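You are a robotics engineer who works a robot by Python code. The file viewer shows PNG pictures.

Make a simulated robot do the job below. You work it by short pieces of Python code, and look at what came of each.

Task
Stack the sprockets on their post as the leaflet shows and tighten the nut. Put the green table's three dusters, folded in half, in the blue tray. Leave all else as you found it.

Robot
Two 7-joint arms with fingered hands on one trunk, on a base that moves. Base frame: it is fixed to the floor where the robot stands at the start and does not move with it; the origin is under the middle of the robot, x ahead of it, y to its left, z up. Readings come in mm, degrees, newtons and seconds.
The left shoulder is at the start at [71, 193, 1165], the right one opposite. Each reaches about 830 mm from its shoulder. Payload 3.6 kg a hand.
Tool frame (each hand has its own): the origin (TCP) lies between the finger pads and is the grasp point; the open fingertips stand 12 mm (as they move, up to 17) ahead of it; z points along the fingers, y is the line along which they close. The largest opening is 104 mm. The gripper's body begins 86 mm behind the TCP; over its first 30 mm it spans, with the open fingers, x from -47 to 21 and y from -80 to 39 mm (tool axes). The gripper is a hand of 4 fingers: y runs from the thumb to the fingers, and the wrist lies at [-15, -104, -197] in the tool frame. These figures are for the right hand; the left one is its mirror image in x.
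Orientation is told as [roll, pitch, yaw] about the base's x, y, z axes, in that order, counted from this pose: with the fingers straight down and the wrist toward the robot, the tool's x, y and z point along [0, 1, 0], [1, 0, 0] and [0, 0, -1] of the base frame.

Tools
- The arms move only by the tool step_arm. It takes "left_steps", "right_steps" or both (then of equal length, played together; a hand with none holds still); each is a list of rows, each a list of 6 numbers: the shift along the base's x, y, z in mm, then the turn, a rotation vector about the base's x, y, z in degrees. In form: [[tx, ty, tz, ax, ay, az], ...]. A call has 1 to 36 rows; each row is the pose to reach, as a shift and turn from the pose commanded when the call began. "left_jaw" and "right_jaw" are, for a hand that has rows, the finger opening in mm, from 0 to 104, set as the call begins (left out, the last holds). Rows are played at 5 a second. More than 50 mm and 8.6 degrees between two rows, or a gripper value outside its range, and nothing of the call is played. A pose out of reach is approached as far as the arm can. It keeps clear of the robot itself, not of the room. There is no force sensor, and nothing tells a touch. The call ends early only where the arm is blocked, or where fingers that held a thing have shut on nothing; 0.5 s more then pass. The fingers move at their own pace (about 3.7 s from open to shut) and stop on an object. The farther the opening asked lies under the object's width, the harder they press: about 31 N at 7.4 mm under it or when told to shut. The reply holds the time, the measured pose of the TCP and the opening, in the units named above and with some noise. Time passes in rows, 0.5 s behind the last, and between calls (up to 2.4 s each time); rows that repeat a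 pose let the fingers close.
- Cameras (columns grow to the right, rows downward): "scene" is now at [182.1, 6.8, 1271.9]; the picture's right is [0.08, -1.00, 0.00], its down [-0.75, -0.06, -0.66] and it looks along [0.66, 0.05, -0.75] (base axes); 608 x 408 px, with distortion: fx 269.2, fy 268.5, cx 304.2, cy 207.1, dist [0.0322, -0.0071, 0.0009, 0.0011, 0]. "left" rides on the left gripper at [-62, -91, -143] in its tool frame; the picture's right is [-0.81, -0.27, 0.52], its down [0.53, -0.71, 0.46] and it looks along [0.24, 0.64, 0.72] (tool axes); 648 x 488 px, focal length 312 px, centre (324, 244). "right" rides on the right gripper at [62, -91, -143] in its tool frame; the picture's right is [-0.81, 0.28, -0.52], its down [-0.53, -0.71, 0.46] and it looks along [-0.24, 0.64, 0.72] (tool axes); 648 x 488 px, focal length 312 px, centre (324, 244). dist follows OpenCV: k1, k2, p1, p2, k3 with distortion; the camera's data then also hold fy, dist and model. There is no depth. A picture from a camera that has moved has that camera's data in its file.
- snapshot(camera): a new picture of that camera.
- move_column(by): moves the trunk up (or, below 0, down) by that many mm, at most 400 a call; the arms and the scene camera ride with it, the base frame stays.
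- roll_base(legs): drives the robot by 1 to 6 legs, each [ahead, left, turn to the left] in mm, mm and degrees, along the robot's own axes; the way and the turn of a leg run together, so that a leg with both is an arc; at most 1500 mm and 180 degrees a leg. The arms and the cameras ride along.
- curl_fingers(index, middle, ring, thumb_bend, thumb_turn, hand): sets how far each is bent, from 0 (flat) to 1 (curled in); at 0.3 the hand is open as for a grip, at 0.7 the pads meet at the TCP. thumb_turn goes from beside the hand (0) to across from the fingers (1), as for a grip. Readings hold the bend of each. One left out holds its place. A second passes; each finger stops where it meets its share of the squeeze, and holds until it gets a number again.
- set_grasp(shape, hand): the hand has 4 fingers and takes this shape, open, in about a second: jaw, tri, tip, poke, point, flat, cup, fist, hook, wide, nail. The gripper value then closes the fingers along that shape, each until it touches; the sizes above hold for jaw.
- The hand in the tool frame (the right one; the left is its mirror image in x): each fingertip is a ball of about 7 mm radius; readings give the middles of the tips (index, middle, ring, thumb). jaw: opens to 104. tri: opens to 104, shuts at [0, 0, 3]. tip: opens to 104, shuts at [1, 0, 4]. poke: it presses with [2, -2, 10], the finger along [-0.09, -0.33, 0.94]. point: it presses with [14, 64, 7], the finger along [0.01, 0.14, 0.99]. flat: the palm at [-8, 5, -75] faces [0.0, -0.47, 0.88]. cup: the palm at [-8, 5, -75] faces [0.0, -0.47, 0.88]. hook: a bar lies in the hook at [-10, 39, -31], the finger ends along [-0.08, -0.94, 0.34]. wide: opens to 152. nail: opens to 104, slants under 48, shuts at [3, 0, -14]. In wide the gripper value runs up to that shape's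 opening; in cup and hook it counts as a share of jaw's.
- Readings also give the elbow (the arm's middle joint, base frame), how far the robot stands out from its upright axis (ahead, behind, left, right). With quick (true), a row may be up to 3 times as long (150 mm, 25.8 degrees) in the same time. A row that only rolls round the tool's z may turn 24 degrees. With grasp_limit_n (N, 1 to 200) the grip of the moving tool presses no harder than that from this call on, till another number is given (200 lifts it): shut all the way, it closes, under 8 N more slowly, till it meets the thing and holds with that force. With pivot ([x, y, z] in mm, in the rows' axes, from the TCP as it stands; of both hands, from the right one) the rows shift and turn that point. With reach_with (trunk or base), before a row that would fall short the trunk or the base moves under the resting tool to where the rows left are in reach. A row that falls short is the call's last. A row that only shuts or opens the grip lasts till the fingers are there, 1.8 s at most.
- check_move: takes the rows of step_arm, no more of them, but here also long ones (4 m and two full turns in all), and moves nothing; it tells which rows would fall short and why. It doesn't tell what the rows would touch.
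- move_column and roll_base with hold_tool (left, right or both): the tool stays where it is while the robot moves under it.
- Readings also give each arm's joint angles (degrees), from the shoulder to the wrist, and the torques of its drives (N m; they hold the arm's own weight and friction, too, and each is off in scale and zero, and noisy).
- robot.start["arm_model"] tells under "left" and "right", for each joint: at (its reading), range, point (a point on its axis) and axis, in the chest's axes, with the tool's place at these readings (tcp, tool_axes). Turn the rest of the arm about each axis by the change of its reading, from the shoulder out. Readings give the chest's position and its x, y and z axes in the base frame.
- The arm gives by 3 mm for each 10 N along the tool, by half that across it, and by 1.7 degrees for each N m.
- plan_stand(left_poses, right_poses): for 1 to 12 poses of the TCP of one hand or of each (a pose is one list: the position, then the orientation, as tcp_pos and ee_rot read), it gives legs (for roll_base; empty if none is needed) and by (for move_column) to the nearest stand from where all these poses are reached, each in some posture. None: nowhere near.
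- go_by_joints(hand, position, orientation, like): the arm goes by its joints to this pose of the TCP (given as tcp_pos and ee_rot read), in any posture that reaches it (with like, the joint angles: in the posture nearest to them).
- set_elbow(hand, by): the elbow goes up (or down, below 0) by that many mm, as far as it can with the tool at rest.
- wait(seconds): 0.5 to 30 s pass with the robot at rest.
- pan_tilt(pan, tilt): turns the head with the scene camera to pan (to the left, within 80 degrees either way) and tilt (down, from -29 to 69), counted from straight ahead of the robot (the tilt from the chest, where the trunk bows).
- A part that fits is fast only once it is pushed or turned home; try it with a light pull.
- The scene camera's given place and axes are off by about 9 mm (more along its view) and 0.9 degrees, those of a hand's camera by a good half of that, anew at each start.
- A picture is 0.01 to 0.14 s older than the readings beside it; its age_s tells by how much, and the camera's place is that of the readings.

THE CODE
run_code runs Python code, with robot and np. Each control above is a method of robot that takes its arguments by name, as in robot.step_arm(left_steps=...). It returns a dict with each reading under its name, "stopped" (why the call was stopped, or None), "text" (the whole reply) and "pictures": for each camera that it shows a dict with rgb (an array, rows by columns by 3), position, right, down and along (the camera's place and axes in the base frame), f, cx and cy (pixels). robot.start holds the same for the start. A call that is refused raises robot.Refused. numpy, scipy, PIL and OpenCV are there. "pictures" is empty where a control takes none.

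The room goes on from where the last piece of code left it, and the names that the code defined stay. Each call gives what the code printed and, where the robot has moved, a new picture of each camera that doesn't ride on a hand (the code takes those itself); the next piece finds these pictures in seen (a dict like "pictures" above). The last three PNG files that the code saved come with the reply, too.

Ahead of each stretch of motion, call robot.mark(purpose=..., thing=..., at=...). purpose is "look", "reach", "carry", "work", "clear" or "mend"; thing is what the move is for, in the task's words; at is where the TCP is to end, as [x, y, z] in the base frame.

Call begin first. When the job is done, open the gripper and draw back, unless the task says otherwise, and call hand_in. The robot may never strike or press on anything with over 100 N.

Request:
begin()

```text
The code runs in /workdir/runs/start0.
time: 0.0
left_tcp_pos: [483.6, 226.1, 1032.0]
left_ee_rot: [0.1, 0.0, -0.1]
left_gripper_width: 103.7
left_shape: jaw
left_bend: [0.3, 0.3, 0.3, 0.3, 0.97]
left_fingertips: [[-5.8, 58.4, 2.7], [10.6, 58.2, 4.5], [28.5, 60.6, 0.1], [0.2, -58.8, 1.7]]
left_joint angles: [72.4, 40.1, -15.1, 127.5, 45.8, -115.1, 37.2]
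left_joint torques: [10.63, 4.67, 4.73, 1.72, -0.37, 0.54, -0.02]
left_elbow: [260.0, 388.0, 1010.0]
right_tcp_pos: [424.5, -152.1, 1028.7]
right_ee_rot: [0.1, 0.0, 0.0]
right_gripper_width: 103.7
right_shape: jaw
right_bend: [0.3, 0.3, 0.3, 0.3, 0.97]
right_fingertips: [[5.9, 57.7, 2.5], [-10.5, 58.4, 3.9], [-27.7, 58.8, 0.0], [-0.2, -59.9, 2.4]]
right_joint angles: [90.8, 49.1, -43.9, 140.7, -122.3, 110.7, -111.0]
right_joint torques: [10.62, 1.54, 5.29, 0.76, -0.71, -0.3, 0.05]
right_elbow: [275.0, -415.0, 1083.0]
trunk travel left (down, up): [-399.0, 137.0]
robot x, y, heading: [1.6, -0.0, -0.0]
stands out: [560.0, 260.0, 460.0, 490.0]
chest position: [53.2, 0.0, 1175.0]
chest axes: [[0.8801, 0.0, -0.4748], [0.0, 1.0, 0.0], [0.4748, 0.0, 0.8801]]
head pan, tilt: [4.5, 48.4]
at 0 s; pictures: scene
```

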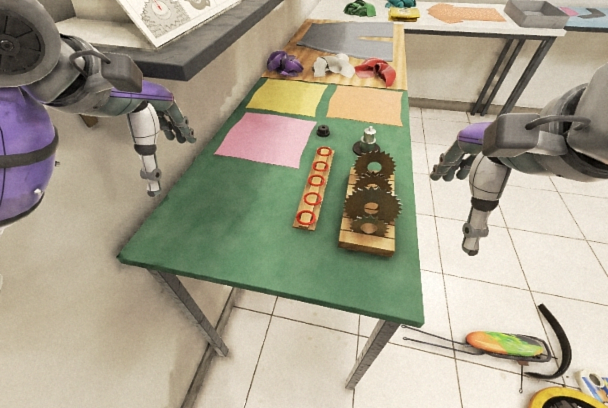

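```python
import numpy as np, cv2, json
from PIL import Image
print(robot.start.keys())
def save(p,name,scale=1,crop=None):
    im=Image.fromarray(np.asarray(p['rgb']).astype(np.uint8))
    if crop: im=im.crop(crop)
    if scale!=1: im=im.resize((int(im.width*scale),int(im.height*scale)),Image.LANCZOS)
    im.save(name)
s=robot.snapshot(camera='scene')
print(s.keys()); print(s['text'])
ps=s['pictures']['scene']
print({k:v for k,v in ps.items() if k!='rgb'})
save(ps,'scene.png',2.5)
l=robot.snapshot(camera='left')['pictures']['left']; r=robot.snapshot(camera='right')['pictures']['right']
save(l,'l.png',2); save(r,'r.png',2)
print({k:v for k,v in l.items() if k!='rgb'})
print({k:v for k,v in r.items() if k!='rgb'})
print(robot.start['arm_model'])
```

```text
dict_keys(['stopped', 'text', 'time', 'left_tcp_pos', 'left_ee_rot', 'left_gripper_width', 'left_shape', 'left_bend', 'left_fingertips', 'left_joint angles', 'left_joint torques', 'left_elbow', 'right_tcp_pos', 'right_ee_rot', 'right_gripper_width', 'right_shape', 'right_bend', 'right_fingertips', 'right_joint angles', 'right_joint torques', 'right_elbow', 'trunk travel left (down, up)', 'robot x, y, heading', 'stands out', 'chest position', 'chest axes', 'head pan, tilt', 'pictures', 'arm_model'])
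dict_keys(['stopped', 'text', 'taken', 'pictures'])
taken
{'position': array([ 182.1,    6.8, 1271.9]), 'right': array([ 0.0782, -0.9969,  0.    ]), 'down': array([-0.7457, -0.0585, -0.6637]), 'along': array([ 0.6616,  0.0519, -0.748 ]), 'f': 269.2, 'cx': 304.2, 'cy': 207.1, 'fy': 268.5, 'dist': array([ 0.0322, -0.0071,  0.0009,  0.0011,  0.    ]), 'model': 'radial', 'age_s': 0.039}
{'position': array([ 392.1,  163.3, 1174.7]), 'right': array([-0.2756, -0.8095, -0.5184]), 'down': array([-0.7116,  0.5344, -0.4561]), 'along': array([ 0.6462,  0.2432, -0.7233]), 'f': 312.3, 'cx': 324.0, 'cy': 244.0, 'age_s': 0.023}
{'position': array([ 333.7,  -90.2, 1173. ]), 'right': array([ 0.2739, -0.811 ,  0.517 ]), 'down': array([-0.7125, -0.5322, -0.4572]), 'along': array([ 0.646 , -0.2431, -0.7236]), 'f': 312.3, 'cx': 324.0, 'cy': 244.0, 'age_s': 0.022}
{'left': {'at': [72.39, 40.11, -15.07, 127.46, 45.77, -115.09, 37.22], 'range': [[-66.0, 170.0], [-23.0, 147.0], [-147.0, 147.0], [2.0, 144.0], [-164.0, 164.0], [-115.0, 115.0], [-172.0, 172.0]], 'point': [[20.0, 124.6, 0.0], [20.0, 192.6, 0.0], [88.2, 252.9, -21.7], [260.6, 387.8, -46.8], [277.7, 348.6, 39.8], [261.1, 240.9, 202.6], [311.0, 240.9, 179.6]], 'axis': [[0.0, -1.0, 0.0], [0.3025, 0.0, 0.9532], [-0.7289, -0.6443, 0.2313], [0.5143, -0.7385, -0.436], [0.0848, 0.5497, -0.831], [-0.2527, -0.7949, -0.5516], [-0.9088, -0.0006, 0.4172]], 'slides': [False, False, False, False, False, False, False], 'tcp': [446.6, 226.1, 78.5], 'tool_axes': [[0.0005, 1.0, 0.0024], [0.8801, -0.0016, 0.4747], [0.4747, 0.0019, -0.8801]]}, 'right': {'at': [90.84, 49.07, -43.89, 140.71, -122.31, 110.68, -111.02], 'range': [[-66.0, 170.0], [-23.0, 147.0], [-147.0, 147.0], [2.0, 144.0], [-164.0, 164.0], [-115.0, 115.0], [-172.0, 172.0]], 'point': [[20.0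, -124.6, 0.0], [20.0, -192.6, 0.0], [81.3, -263.3, 0.9], [239.4, -415.1, 24.2], [246.2, -338.4, 82.7], [210.6, -167.6, 171.5], [260.6, -167.5, 148.6]], 'axis': [[0.0, -1.0, 0.0], [0.0147, 0.0, -0.9999], [0.6551, -0.7555, 0.0096], [-0.5546, -0.4722, 0.6852], [-0.1821, 0.8723, 0.4538], [-0.3898, 0.3596, -0.8478], [0.9088, 0.0018, -0.4171]], 'slides': [False, False, False, False, False, False, False], 'tcp': [396.1, -152.1, 47.6], 'tool_axes': [[-0.0012, 1.0, 0.0017], [0.8801, 0.0002, 0.4748], [0.4748, 0.0021, -0.8801]]}}
at 0 s; pictures: scene.png, l.png, r.png
```

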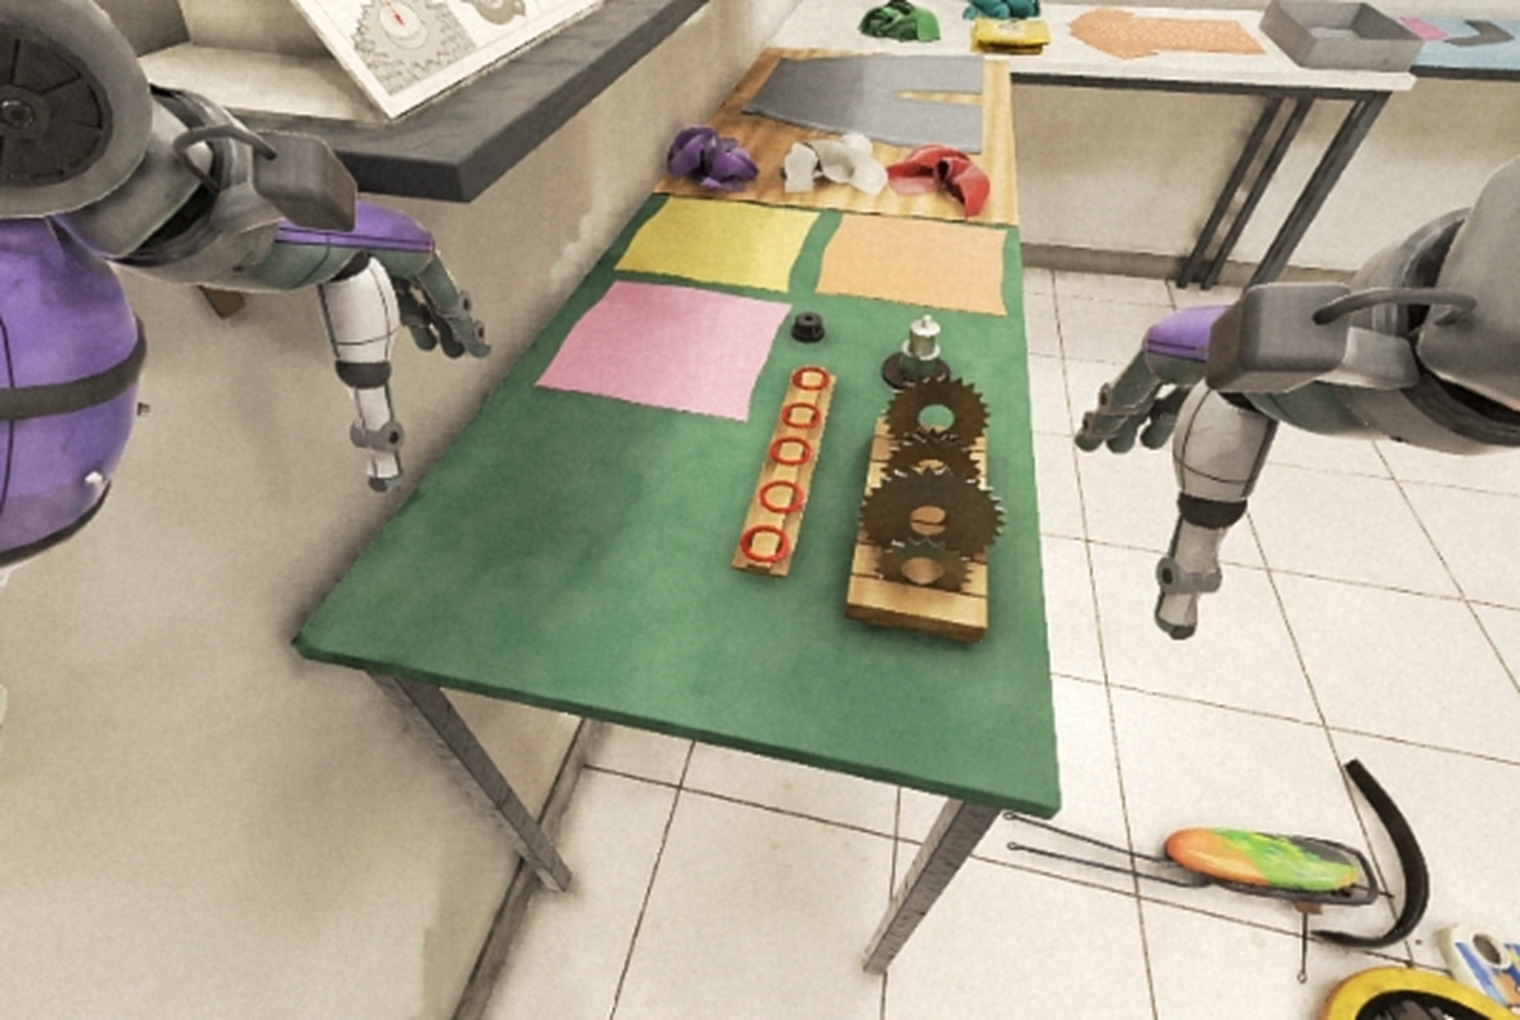

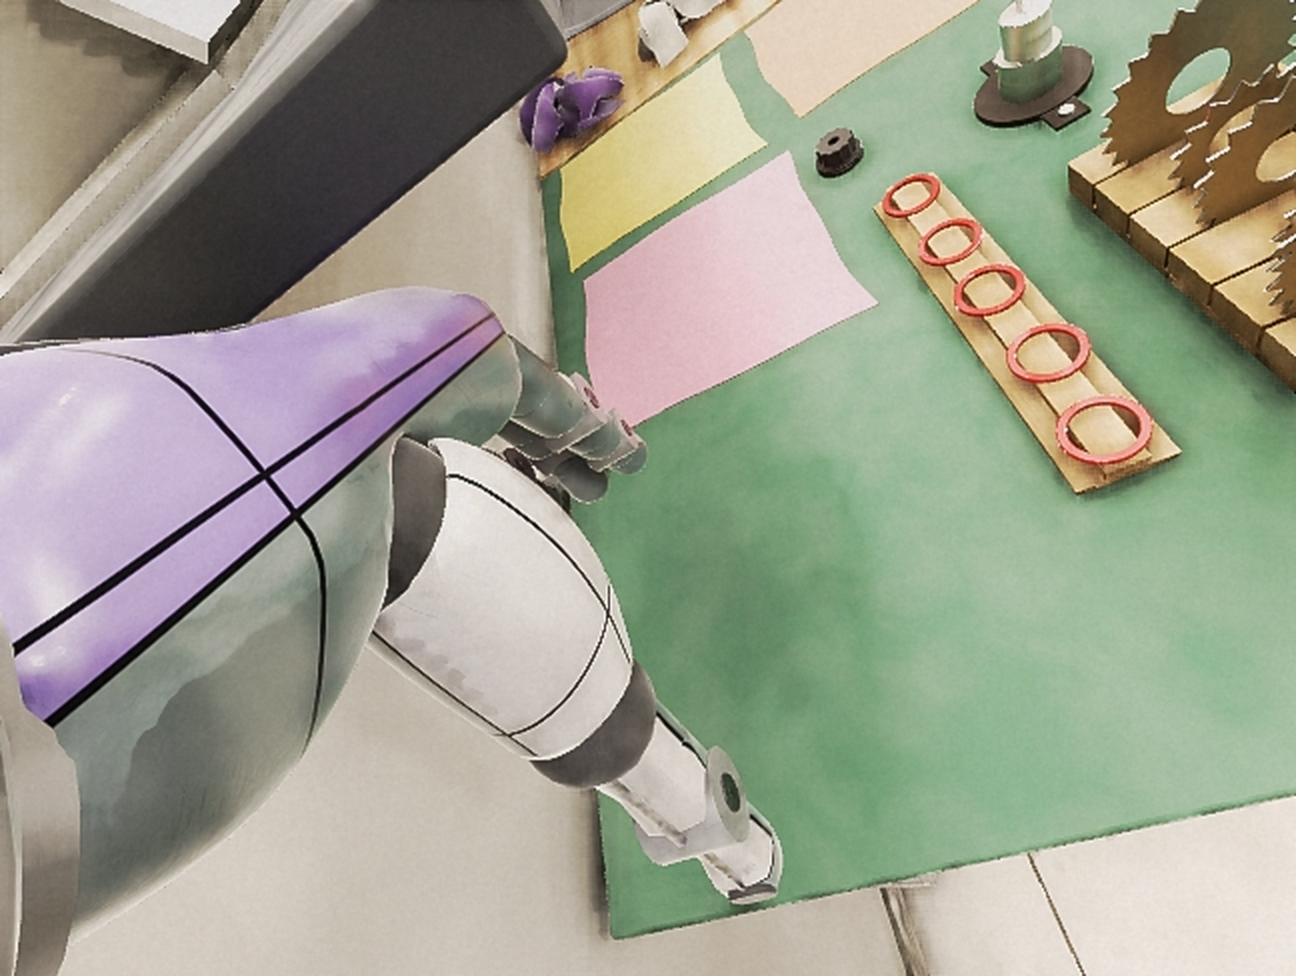

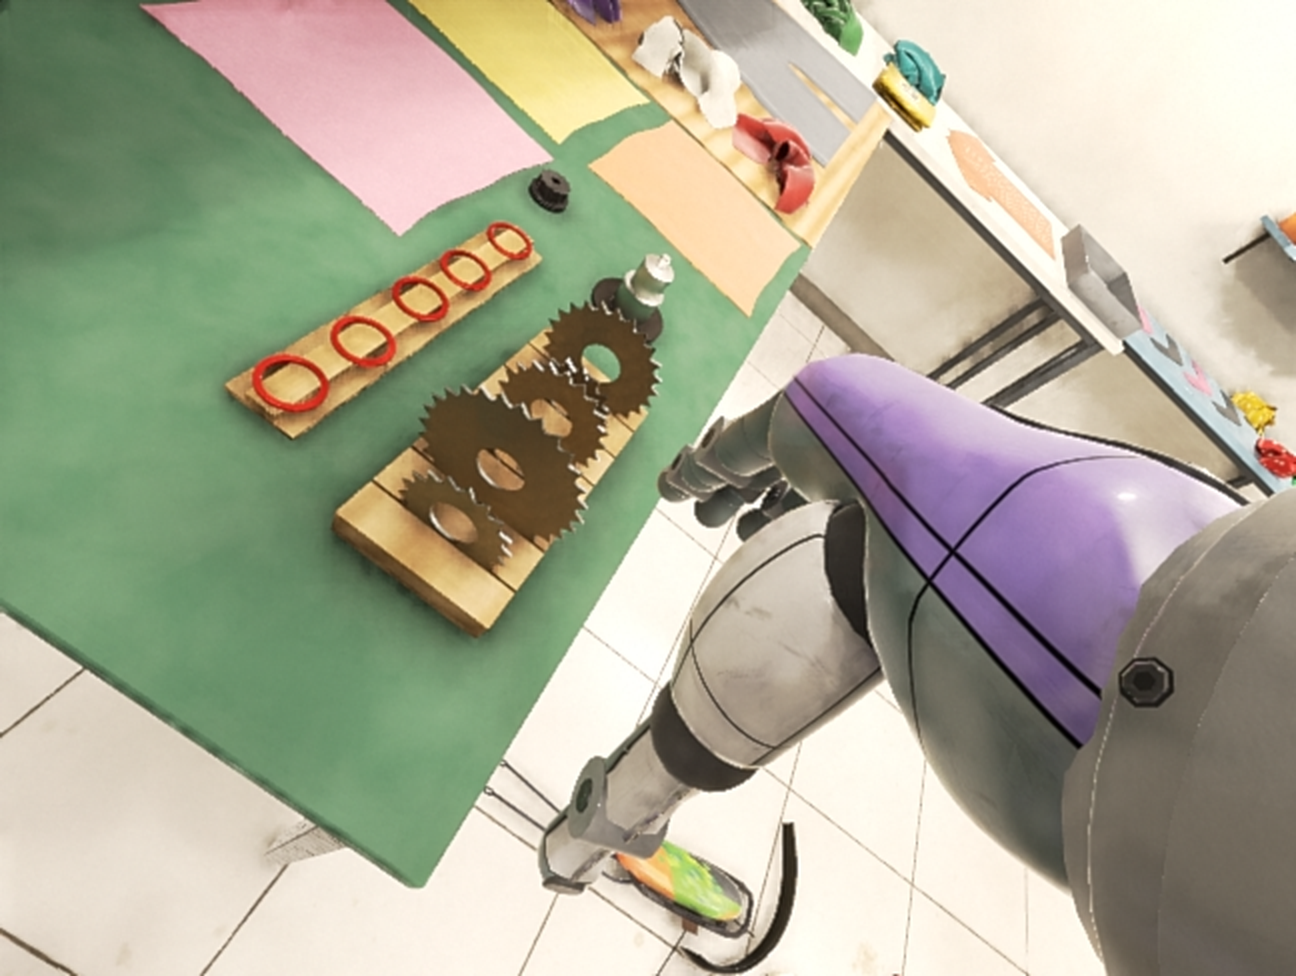

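```python
P0s,P0l,P0r=ps,l,r
robot.mark(purpose='look',thing='leaflet',at=[424,-152,1029])
s=robot.pan_tilt(pan=28,tilt=10)
print(s['text'])
p=s['pictures']['scene'] if s['pictures'] else robot.snapshot(camera='scene')['pictures']['scene']
P1s=p
save(p,'scene.png',2.5)
```

```text
time: 1.4
left_tcp_pos: [483.6, 226.1, 1032.0]
left_ee_rot: [0.1, 0.0, -0.1]
left_gripper_width: 103.7
left_shape: jaw
left_bend: [0.3, 0.3, 0.3, 0.3, 0.97]
left_fingertips: [[-5.8, 58.4, 2.7], [10.6, 58.2, 4.5], [28.5, 60.6, 0.1], [0.2, -58.8, 1.7]]
left_joint angles: [72.4, 40.1, -15.1, 127.5, 45.8, -115.1, 37.2]
left_joint torques: [10.53, 4.6, 4.58, 1.69, -0.36, 0.56, -0.01]
left_elbow: [260.0, 388.0, 1010.0]
right_tcp_pos: [424.5, -152.1, 1028.7]
right_ee_rot: [0.1, 0.0, 0.0]
right_gripper_width: 103.7
right_shape: jaw
right_bend: [0.3, 0.3, 0.3, 0.3, 0.97]
right_fingertips: [[5.9, 57.7, 2.5], [-10.5, 58.4, 3.9], [-27.7, 58.8, 0.0], [-0.2, -59.9, 2.4]]
right_joint angles: [90.8, 49.1, -43.9, 140.7, -122.3, 110.7, -111.0]
right_joint torques: [11.04, 1.89, 5.34, 0.9, -0.71, -0.32, 0.05]
right_elbow: [275.0, -415.0, 1083.0]
trunk travel left (down, up): [-399.0, 137.0]
robot x, y, heading: [1.6, -0.0, -0.0]
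stands out: [560.0, 260.0, 460.0, 490.0]
chest position: [53.2, 0.0, 1175.0]
chest axes: [[0.8801, 0.0, -0.4748], [0.0, 1.0, 0.0], [0.4748, 0.0, 0.8801]]
head pan, tilt: [27.9, 10.0]
at 1 s; pictures: scene, scene.png
```

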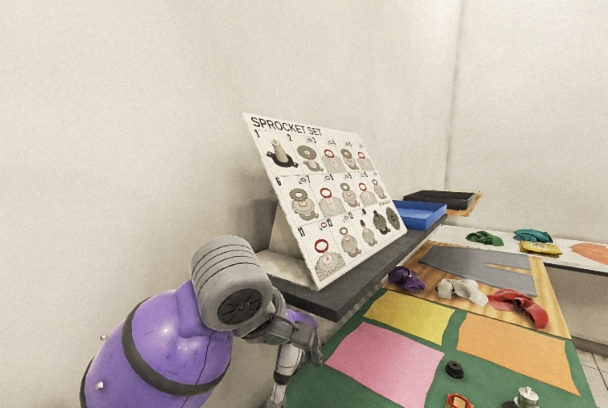

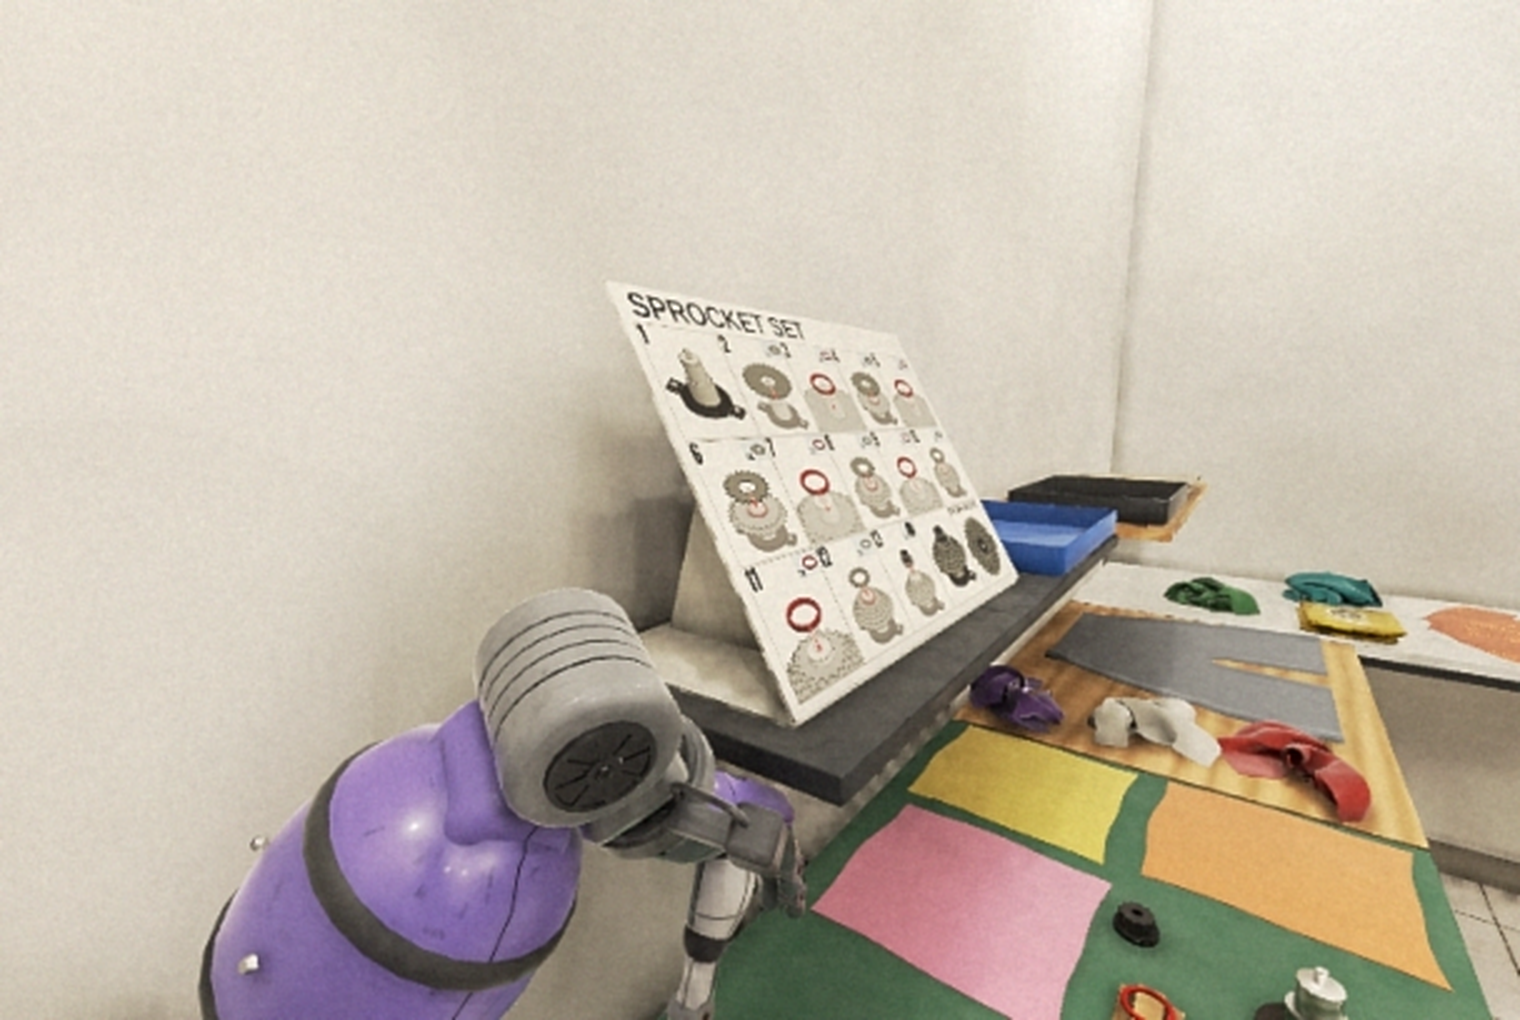

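```python
def avg(cam,n=6):
    ps=[robot.snapshot(camera=cam)['pictures'][cam] for i in range(n)]
    p=dict(ps[-1]); p['rgb']=np.mean([np.asarray(q['rgb'],float) for q in ps],0)
    return p
p=avg('scene',10); P1s=p
src=np.float32([[607,281],[895,333],[1019,579],[797,724]])/2.5-0.3
dst=np.float32([[0,0],[1500,0],[1500,1050],[0,1050]])
H=cv2.getPerspectiveTransform(src,dst)
w=cv2.warpPerspective(p['rgb'].astype(np.float32),H,(1500,1050),flags=cv2.INTER_LANCZOS4)
Image.fromarray(np.clip(w,0,255).astype(np.uint8)).save('leaf.png')
def ray(p,u,v):
    if 'dist' in p:
        K=np.array([[p['f'],0,p['cx']],[0,p.get('fy',p['f']),p['cy']],[0,0,1]])
        x,y=cv2.undistortPoints(np.array([[[u,v]]],float),K,np.array(p['dist'],float))[0,0]
    else: x,y=(u-p['cx'])/p['f'],(v-p['cy'])/p['f']
    d=np.array(p['right'])*x+np.array(p['down'])*y+np.array(p['along'])
    return np.array(p['position'],float),d/np.linalg.norm(d)
def onz(p,u,v,z):
    o,d=ray(p,u,v); return o+d*(z-o[2])/d[2]
def tri(obs):
    A=np.zeros((3,3));b=np.zeros(3);rs=[]
    for p,u,v in obs:
        o,d=ray(p,u,v);M=np.eye(3)-np.outer(d,d);A+=M;b+=M@o;rs.append((o,M))
    X=np.linalg.solve(A,b)
    return X,[round(float(np.linalg.norm(M@(X-o))),1) for o,M in rs]
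def proj(p,X):
    X=np.atleast_2d(np.array(X,float))-np.array(p['position'])
    c=np.stack([X@p['right'],X@p['down'],X@p['along']],1)
    x,y=c[:,0]/c[:,2],c[:,1]/c[:,2]
    if 'dist' in p:
        k1,k2,p1,p2,k3=p['dist'];r2=x*x+y*y;k=1+k1*r2+k2*r2*r2+k3*r2**3
        x,y=x*k+2*p1*x*y+p2*(r2+2*x*x),y*k+p1*(r2+2*y*y)+2*p2*x*y
    return np.stack([x*p['f']+p['cx'],y*p.get('fy',p['f'])+p['cy']],1)
np.set_printoptions(precision=1,suppress=True,linewidth=160)
def T3(s,l,r):
    o=[]
    if s:o.append((P0s,s[0]/2.5-.3,s[1]/2.5-.3))
    if l:o.append((P0l,l[0]/2-.25,l[1]/2-.25))
    if r:o.append((P0r,r[0]/2-.25,r[1]/2-.25))
    return tri(o)
print('pink near right',T3((748,421),(878,301),(401,236)))
print('pink far right',T3((790,304),(790,151),(553,160)))
print('pink near left',T3((535,385),None,(141,6)))
print('yellow near right',T3((787,292),(767,146),(558,144)))
print('orange near left',T3((815,291),(801,117),(588,166)))
print('table near right',T3((1060,808),None,(420,884)))
print('table near left',T3((294,642),(611,937),None))
print('nut top',T3((808,318),(838,138),(555,180)))
print('post top',T3((927,317),None,(665,258)))
for a,b,c in [((765,544),(1104,429),(290,383)),((781,496),(1048,352),(363,340)),((790,451),(990,289),(420,299)),((800,415),(950,241),(465,270)),((811,378),(911,195),(509,241))]:
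    print('ring',T3(a,b,c))
print('spr far',T3((937,416),(1198,80),(601,362)))
print('spr big',T3((929,519),None,(501,468)))
print('spr near',T3((921,568),None,(453,522)))
print('shelf corner', tri([(P0s,463/2.5,168/2.5),(P1s,842/2.5,777/2.5)]))
```

```text
pink near right (array([757.3,  61.8, 791.8]), [7.4, 6.9, 1.5])
pink far right (array([993.9,  23.5, 796.2]), [10.4, 8.5, 5.7])
pink near left (array([836.6, 338.3, 760.8]), [3.1, 3.1])
yellow near right (array([1036.6,   31.8,  790.4]), [9.6, 9.0, 4.2])
orange near left (array([1028. ,   -7.8,  797.6]), [10.0, 9.1, 5.5])
table near right (array([ 363. , -184.8,  782.8]), [3.0, 3.0])
table near left (array([452.3, 424.8, 775.3]), [2.8, 2.8])
nut top (array([916.8,   0. , 824.6]), [9.4, 8.4, 4.7])
post top (array([ 900.4, -132.2,  836.6]), [1.4, 1.4])
ring (array([565.3,  30. , 811.4]), [5.5, 3.9, 1.8])
ring (array([625.1,  18.6, 812.1]), [6.1, 4.7, 1.5])
ring (array([689.6,  12.2, 811.8]), [7.3, 6.3, 2.0])
ring (array([747.1,   4.1, 811.6]), [7.5, 7.2, 2.7])
ring (array([813.8,  -5.4, 811. ]), [7.3, 7.6, 3.1])
spr far (array([ 695.1, -123.5,  860. ]), [4.9, 5.6, 1.8])
spr big (array([ 570.7, -104.2,  845.9]), [1.1, 1.1])
spr near (array([530.3, -97.4, 829.2]), [0.8, 0.8])
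shelf corner (array([ 482.2,  159.8, 1152. ]), [0.7, 0.7])
at 1 s; pictures: leaf.png
```

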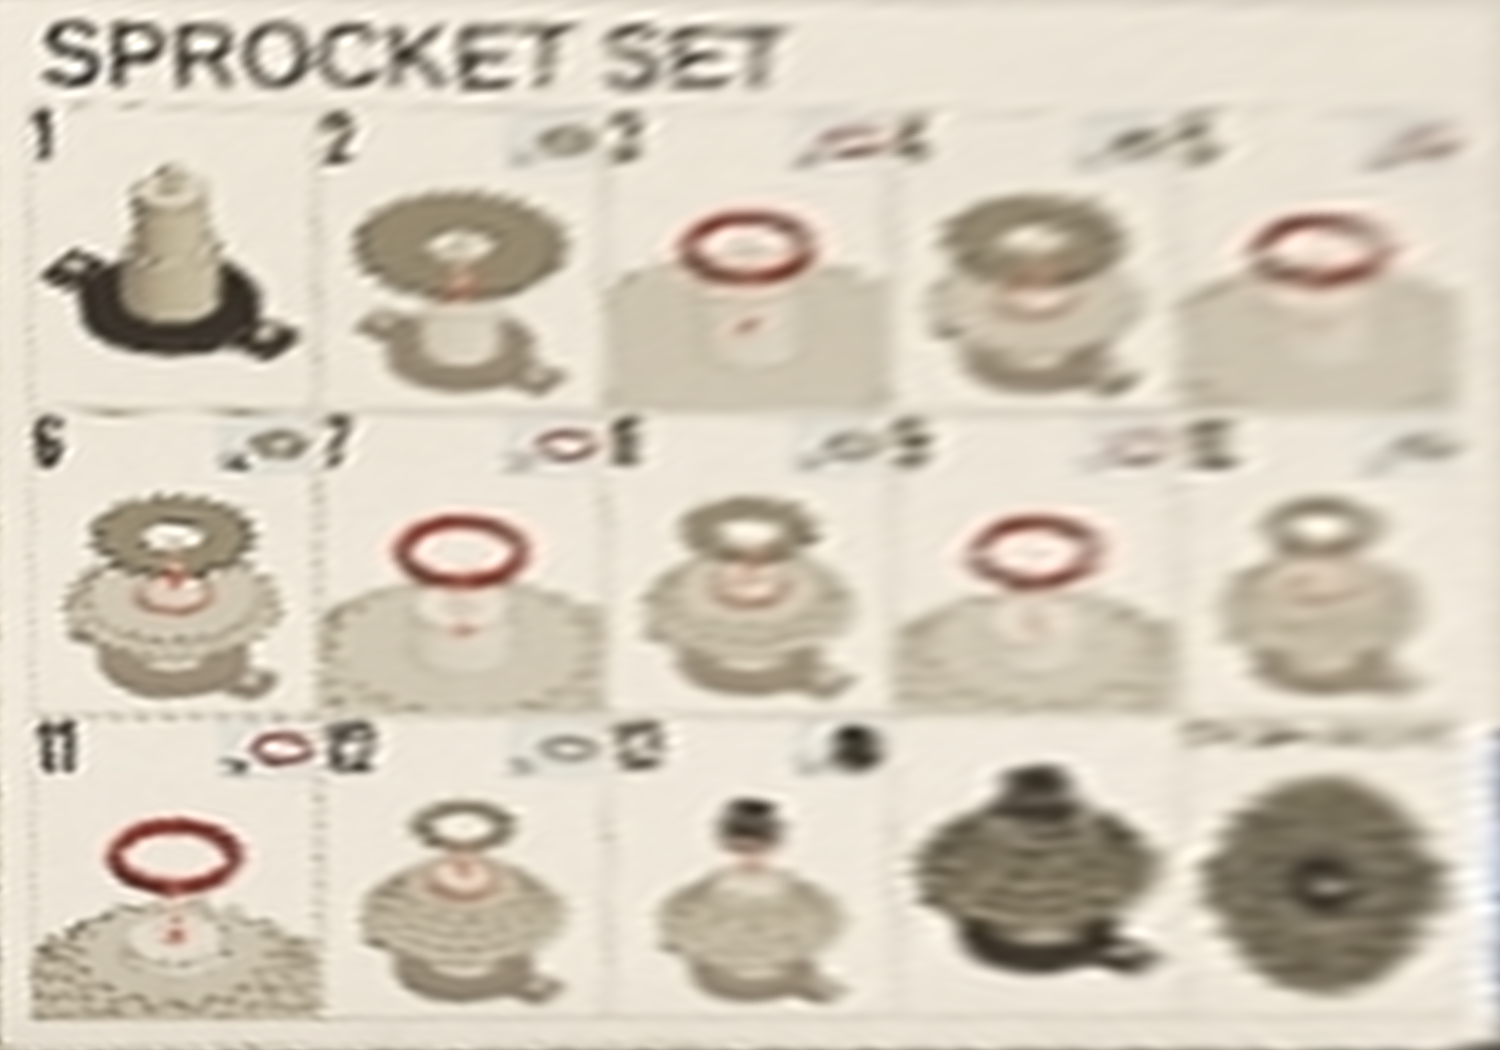

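```python
P0l=avg('left',8);P0r=avg('right',8)
save(P0r,'r.png',6,(150,110,360,330))
save(P0l,'l.png',6,(400,0,648,260))
save(P0s,'s.png',8,(280,115,420,265))
```

```text
at 1 s; pictures: r.png, l.png, s.png
```

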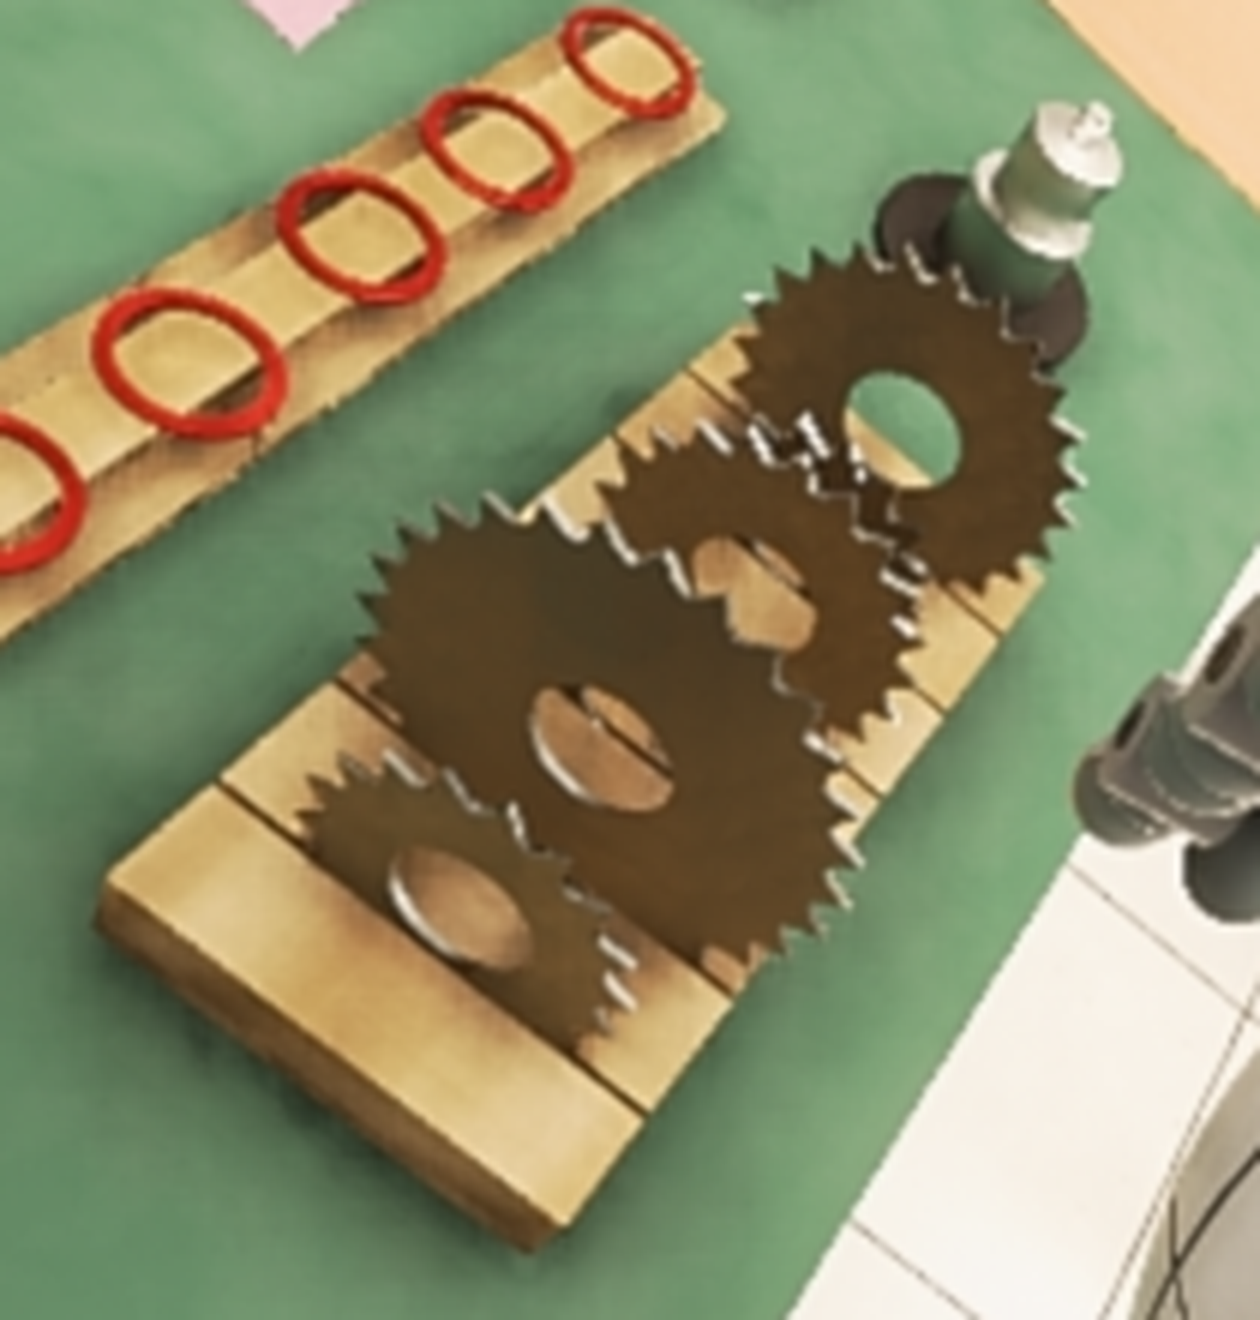

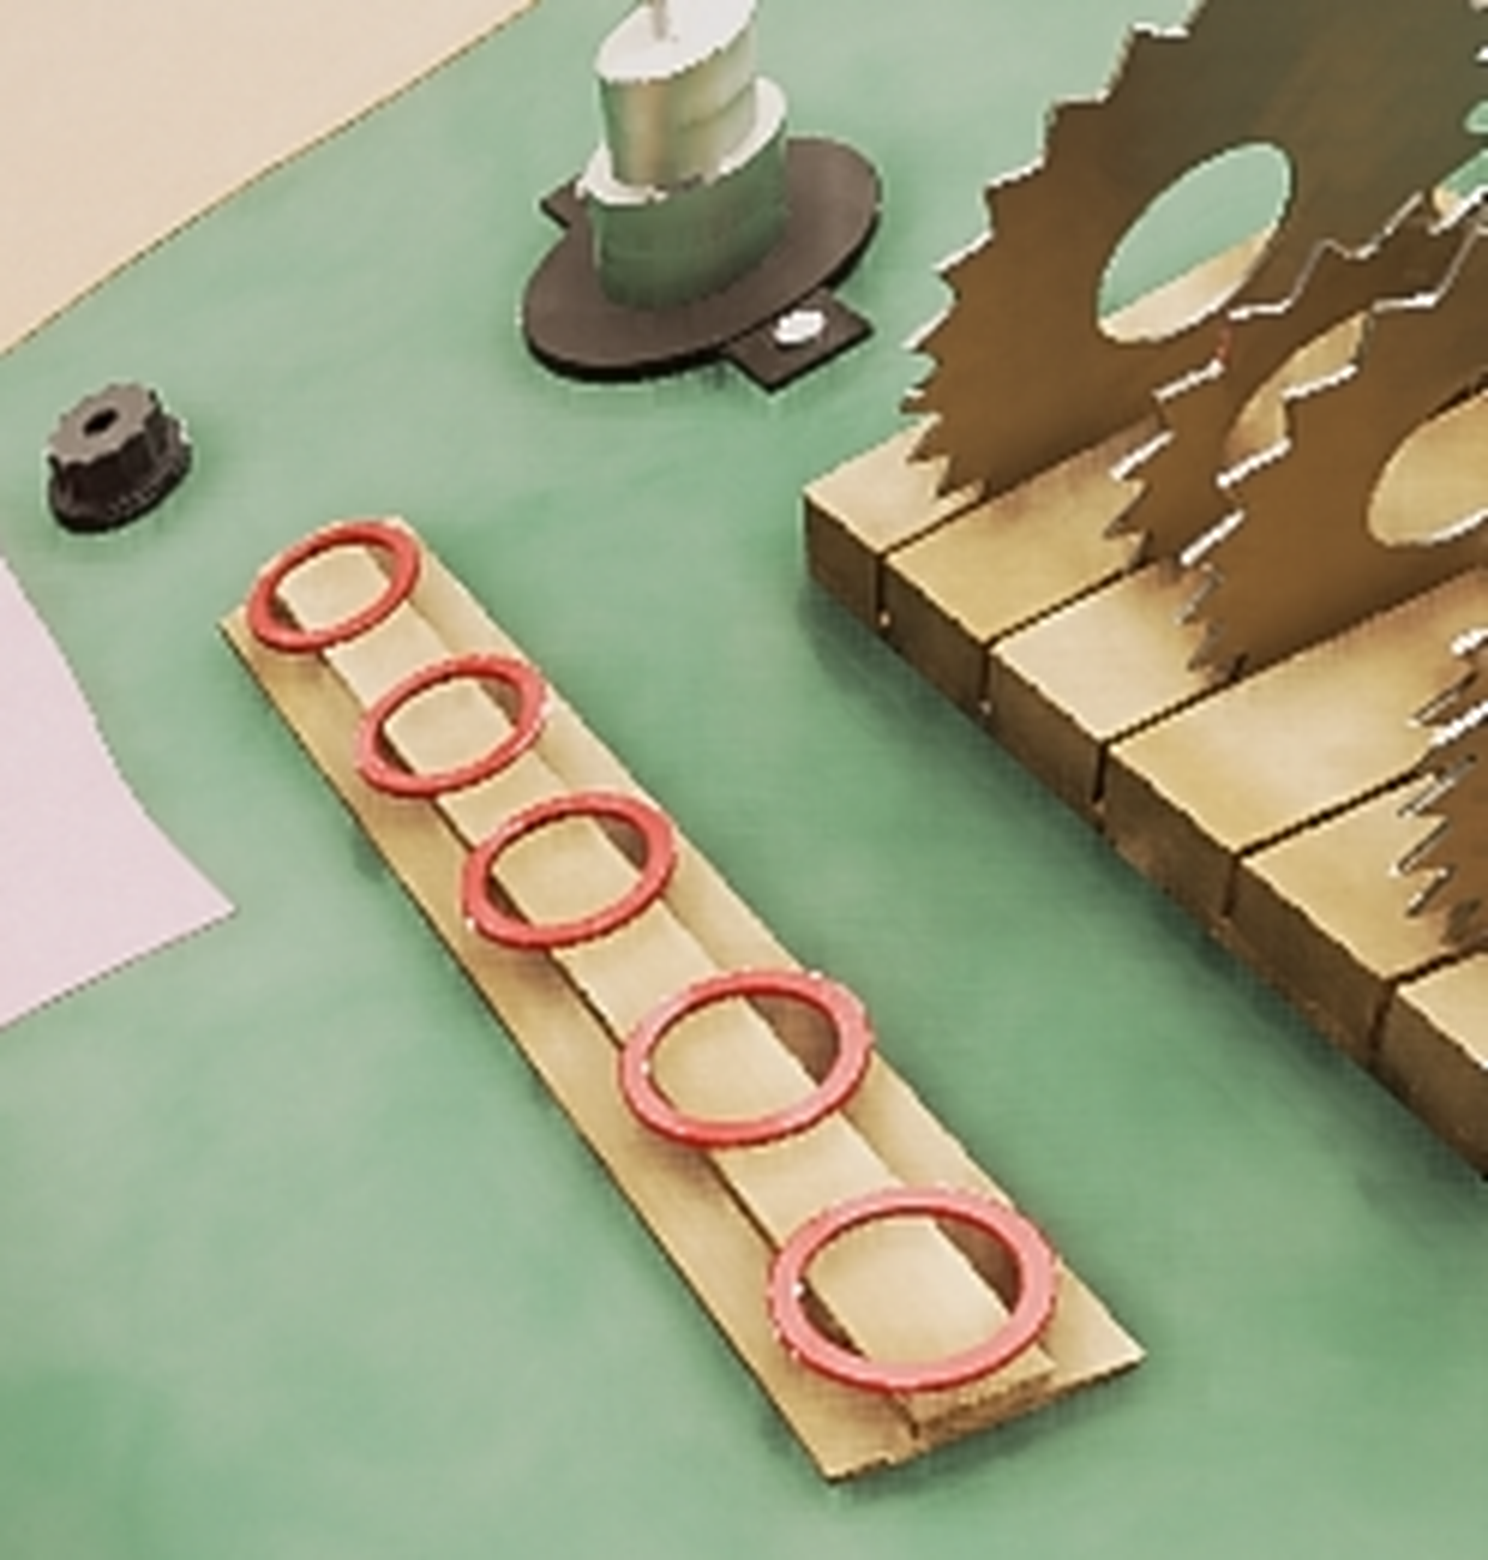

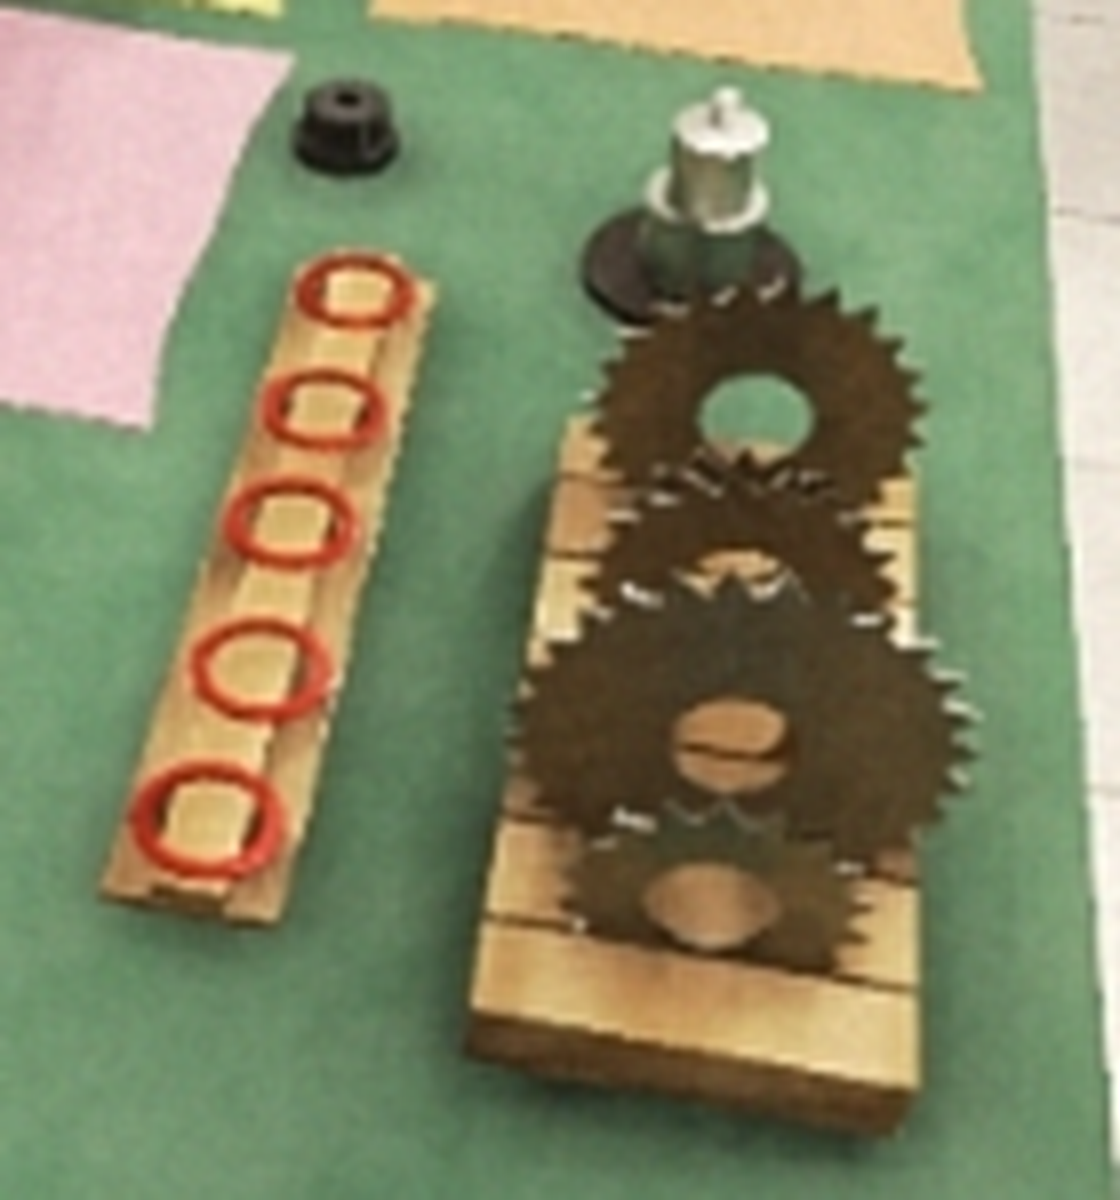

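```python
robot.mark(purpose='look',thing='floor beside the green table',at=[424,-152,1029])
s=robot.pan_tilt(pan=-55,tilt=45)
P2s=avg('scene',4)
save(P2s,'scene.png',2.5)
print({k:v for k,v in P2s.items() if k!='rgb'})
```

```text
{'position': array([ 147.3,  -74.1, 1277.3]), 'right': array([-0.8, -0.6,  0. ]), 'down': array([-0.4,  0.6, -0.7]), 'along': array([ 0.4, -0.6, -0.7]), 'f': 269.2, 'cx': 304.2, 'cy': 207.1, 'fy': 268.5, 'dist': array([ 0., -0.,  0.,  0.,  0.]), 'model': 'radial', 'age_s': 0.033}
at 3 s; pictures: scene, scene.png
```

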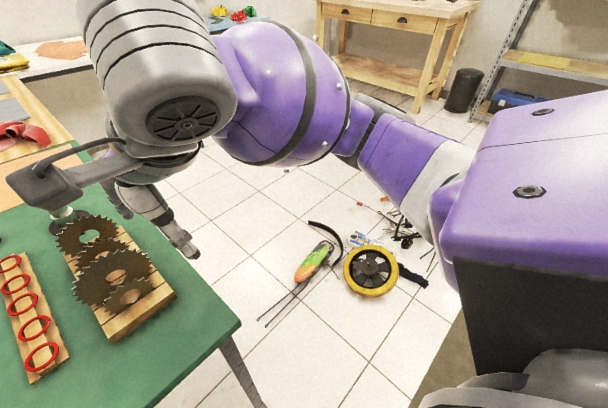

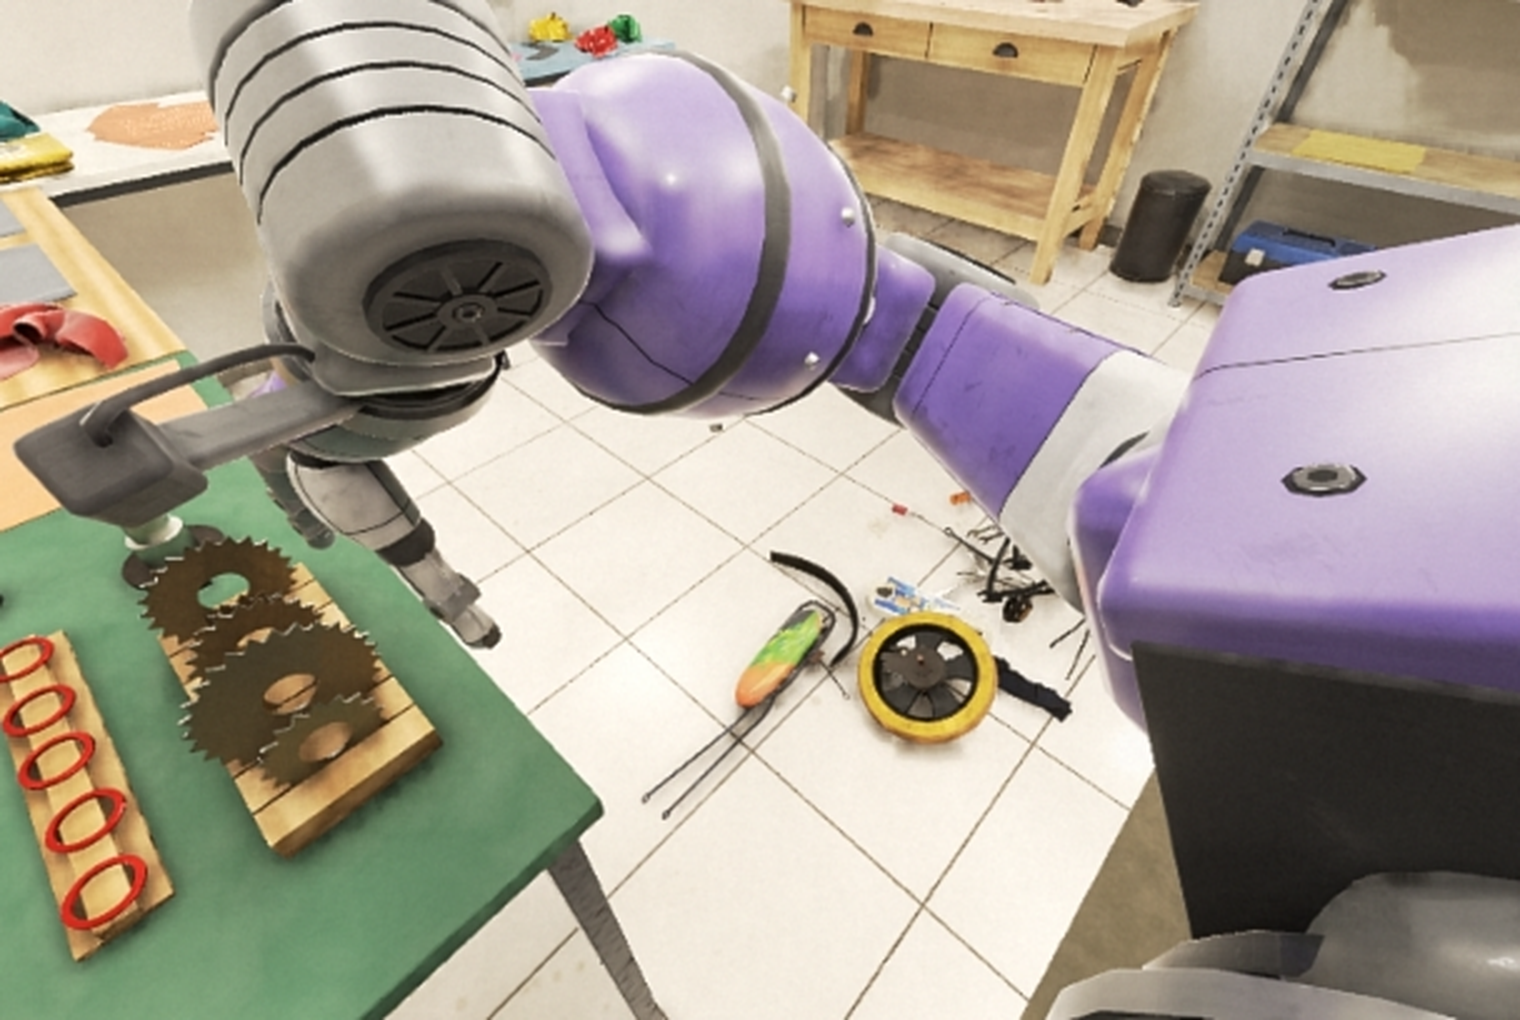

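```python
def ortho(p,z,x0,x1,y0,y1,res=1.0,grid=100):
    # image: up = +x, left = +y
    xs=np.arange(x1,x0,-res); ys=np.arange(y1,y0,-res)
    X,Y=np.meshgrid(xs,ys,indexing='ij')
    P=np.stack([X.ravel(),Y.ravel(),np.full(X.size,z)],1)
    uv=proj(p,P); dep=(P-p['position'])@p['along']
    C=(P-p['position']); rr=np.hypot(C@p['right'],C@p['down'])/np.maximum(dep,1e-6)
    uv[(dep<=0)|(rr>1.6)]=-100
    m=cv2.remap(np.asarray(p['rgb'],np.float32),uv[:,0].reshape(X.shape).astype(np.float32),uv[:,1].reshape(X.shape).astype(np.float32),cv2.INTER_CUBIC)
    m=np.clip(m,0,255).astype(np.uint8).copy()
    if grid:
        for x in np.arange(np.ceil(x0/grid)*grid,x1,grid):
            r=int(round((x1-x)/res)); m[r:r+1,::3]=(0,0,255); cv2.putText(m,str(int(x)),(2,r-2),0,0.45,(255,0,0),1)
        for y in np.arange(np.ceil(y0/grid)*grid,y1,grid):
            c=int(round((y1-y)/res)); m[::3,c:c+1]=(0,0,255); cv2.putText(m,str(int(y)),(c+2,12),0,0.45,(255,0,0),1)
    return m
a=ortho(P2s,0,-600,2600,-2400,600,3,200)
b=ortho(P0s,0,-600,2600,-2400,600,3,200)
Image.fromarray(np.hstack([a,b])).save('floor.png')
Image.fromarray(np.hstack([ortho(P0s,790,300,2000,-500,500,1.5,100),ortho(P1s,790,300,2000,-500,500,1.5,100)])).save('tab.png')
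print(tri([(P0s,1006/2.5,817/2.5),(P2s,645/2.5,799/2.5)]))
print(tri([(P0s,1354/2.5,764/2.5),(P2s,773/2.5,557/2.5)]))
print(tri([(P0s,1168/2.5,845/2.5),(P2s,742/2.5,703/2.5)]))
```

```text
(array([ 546.5, -329.5,  220.6]), [0.6, 0.6])
(array([ 637. , -811.7,  291.5]), [5.1, 5.1])
(array([ 523.3, -550.3,  223.1]), [4.7, 4.7])
at 3 s; pictures: floor.png, tab.png
```

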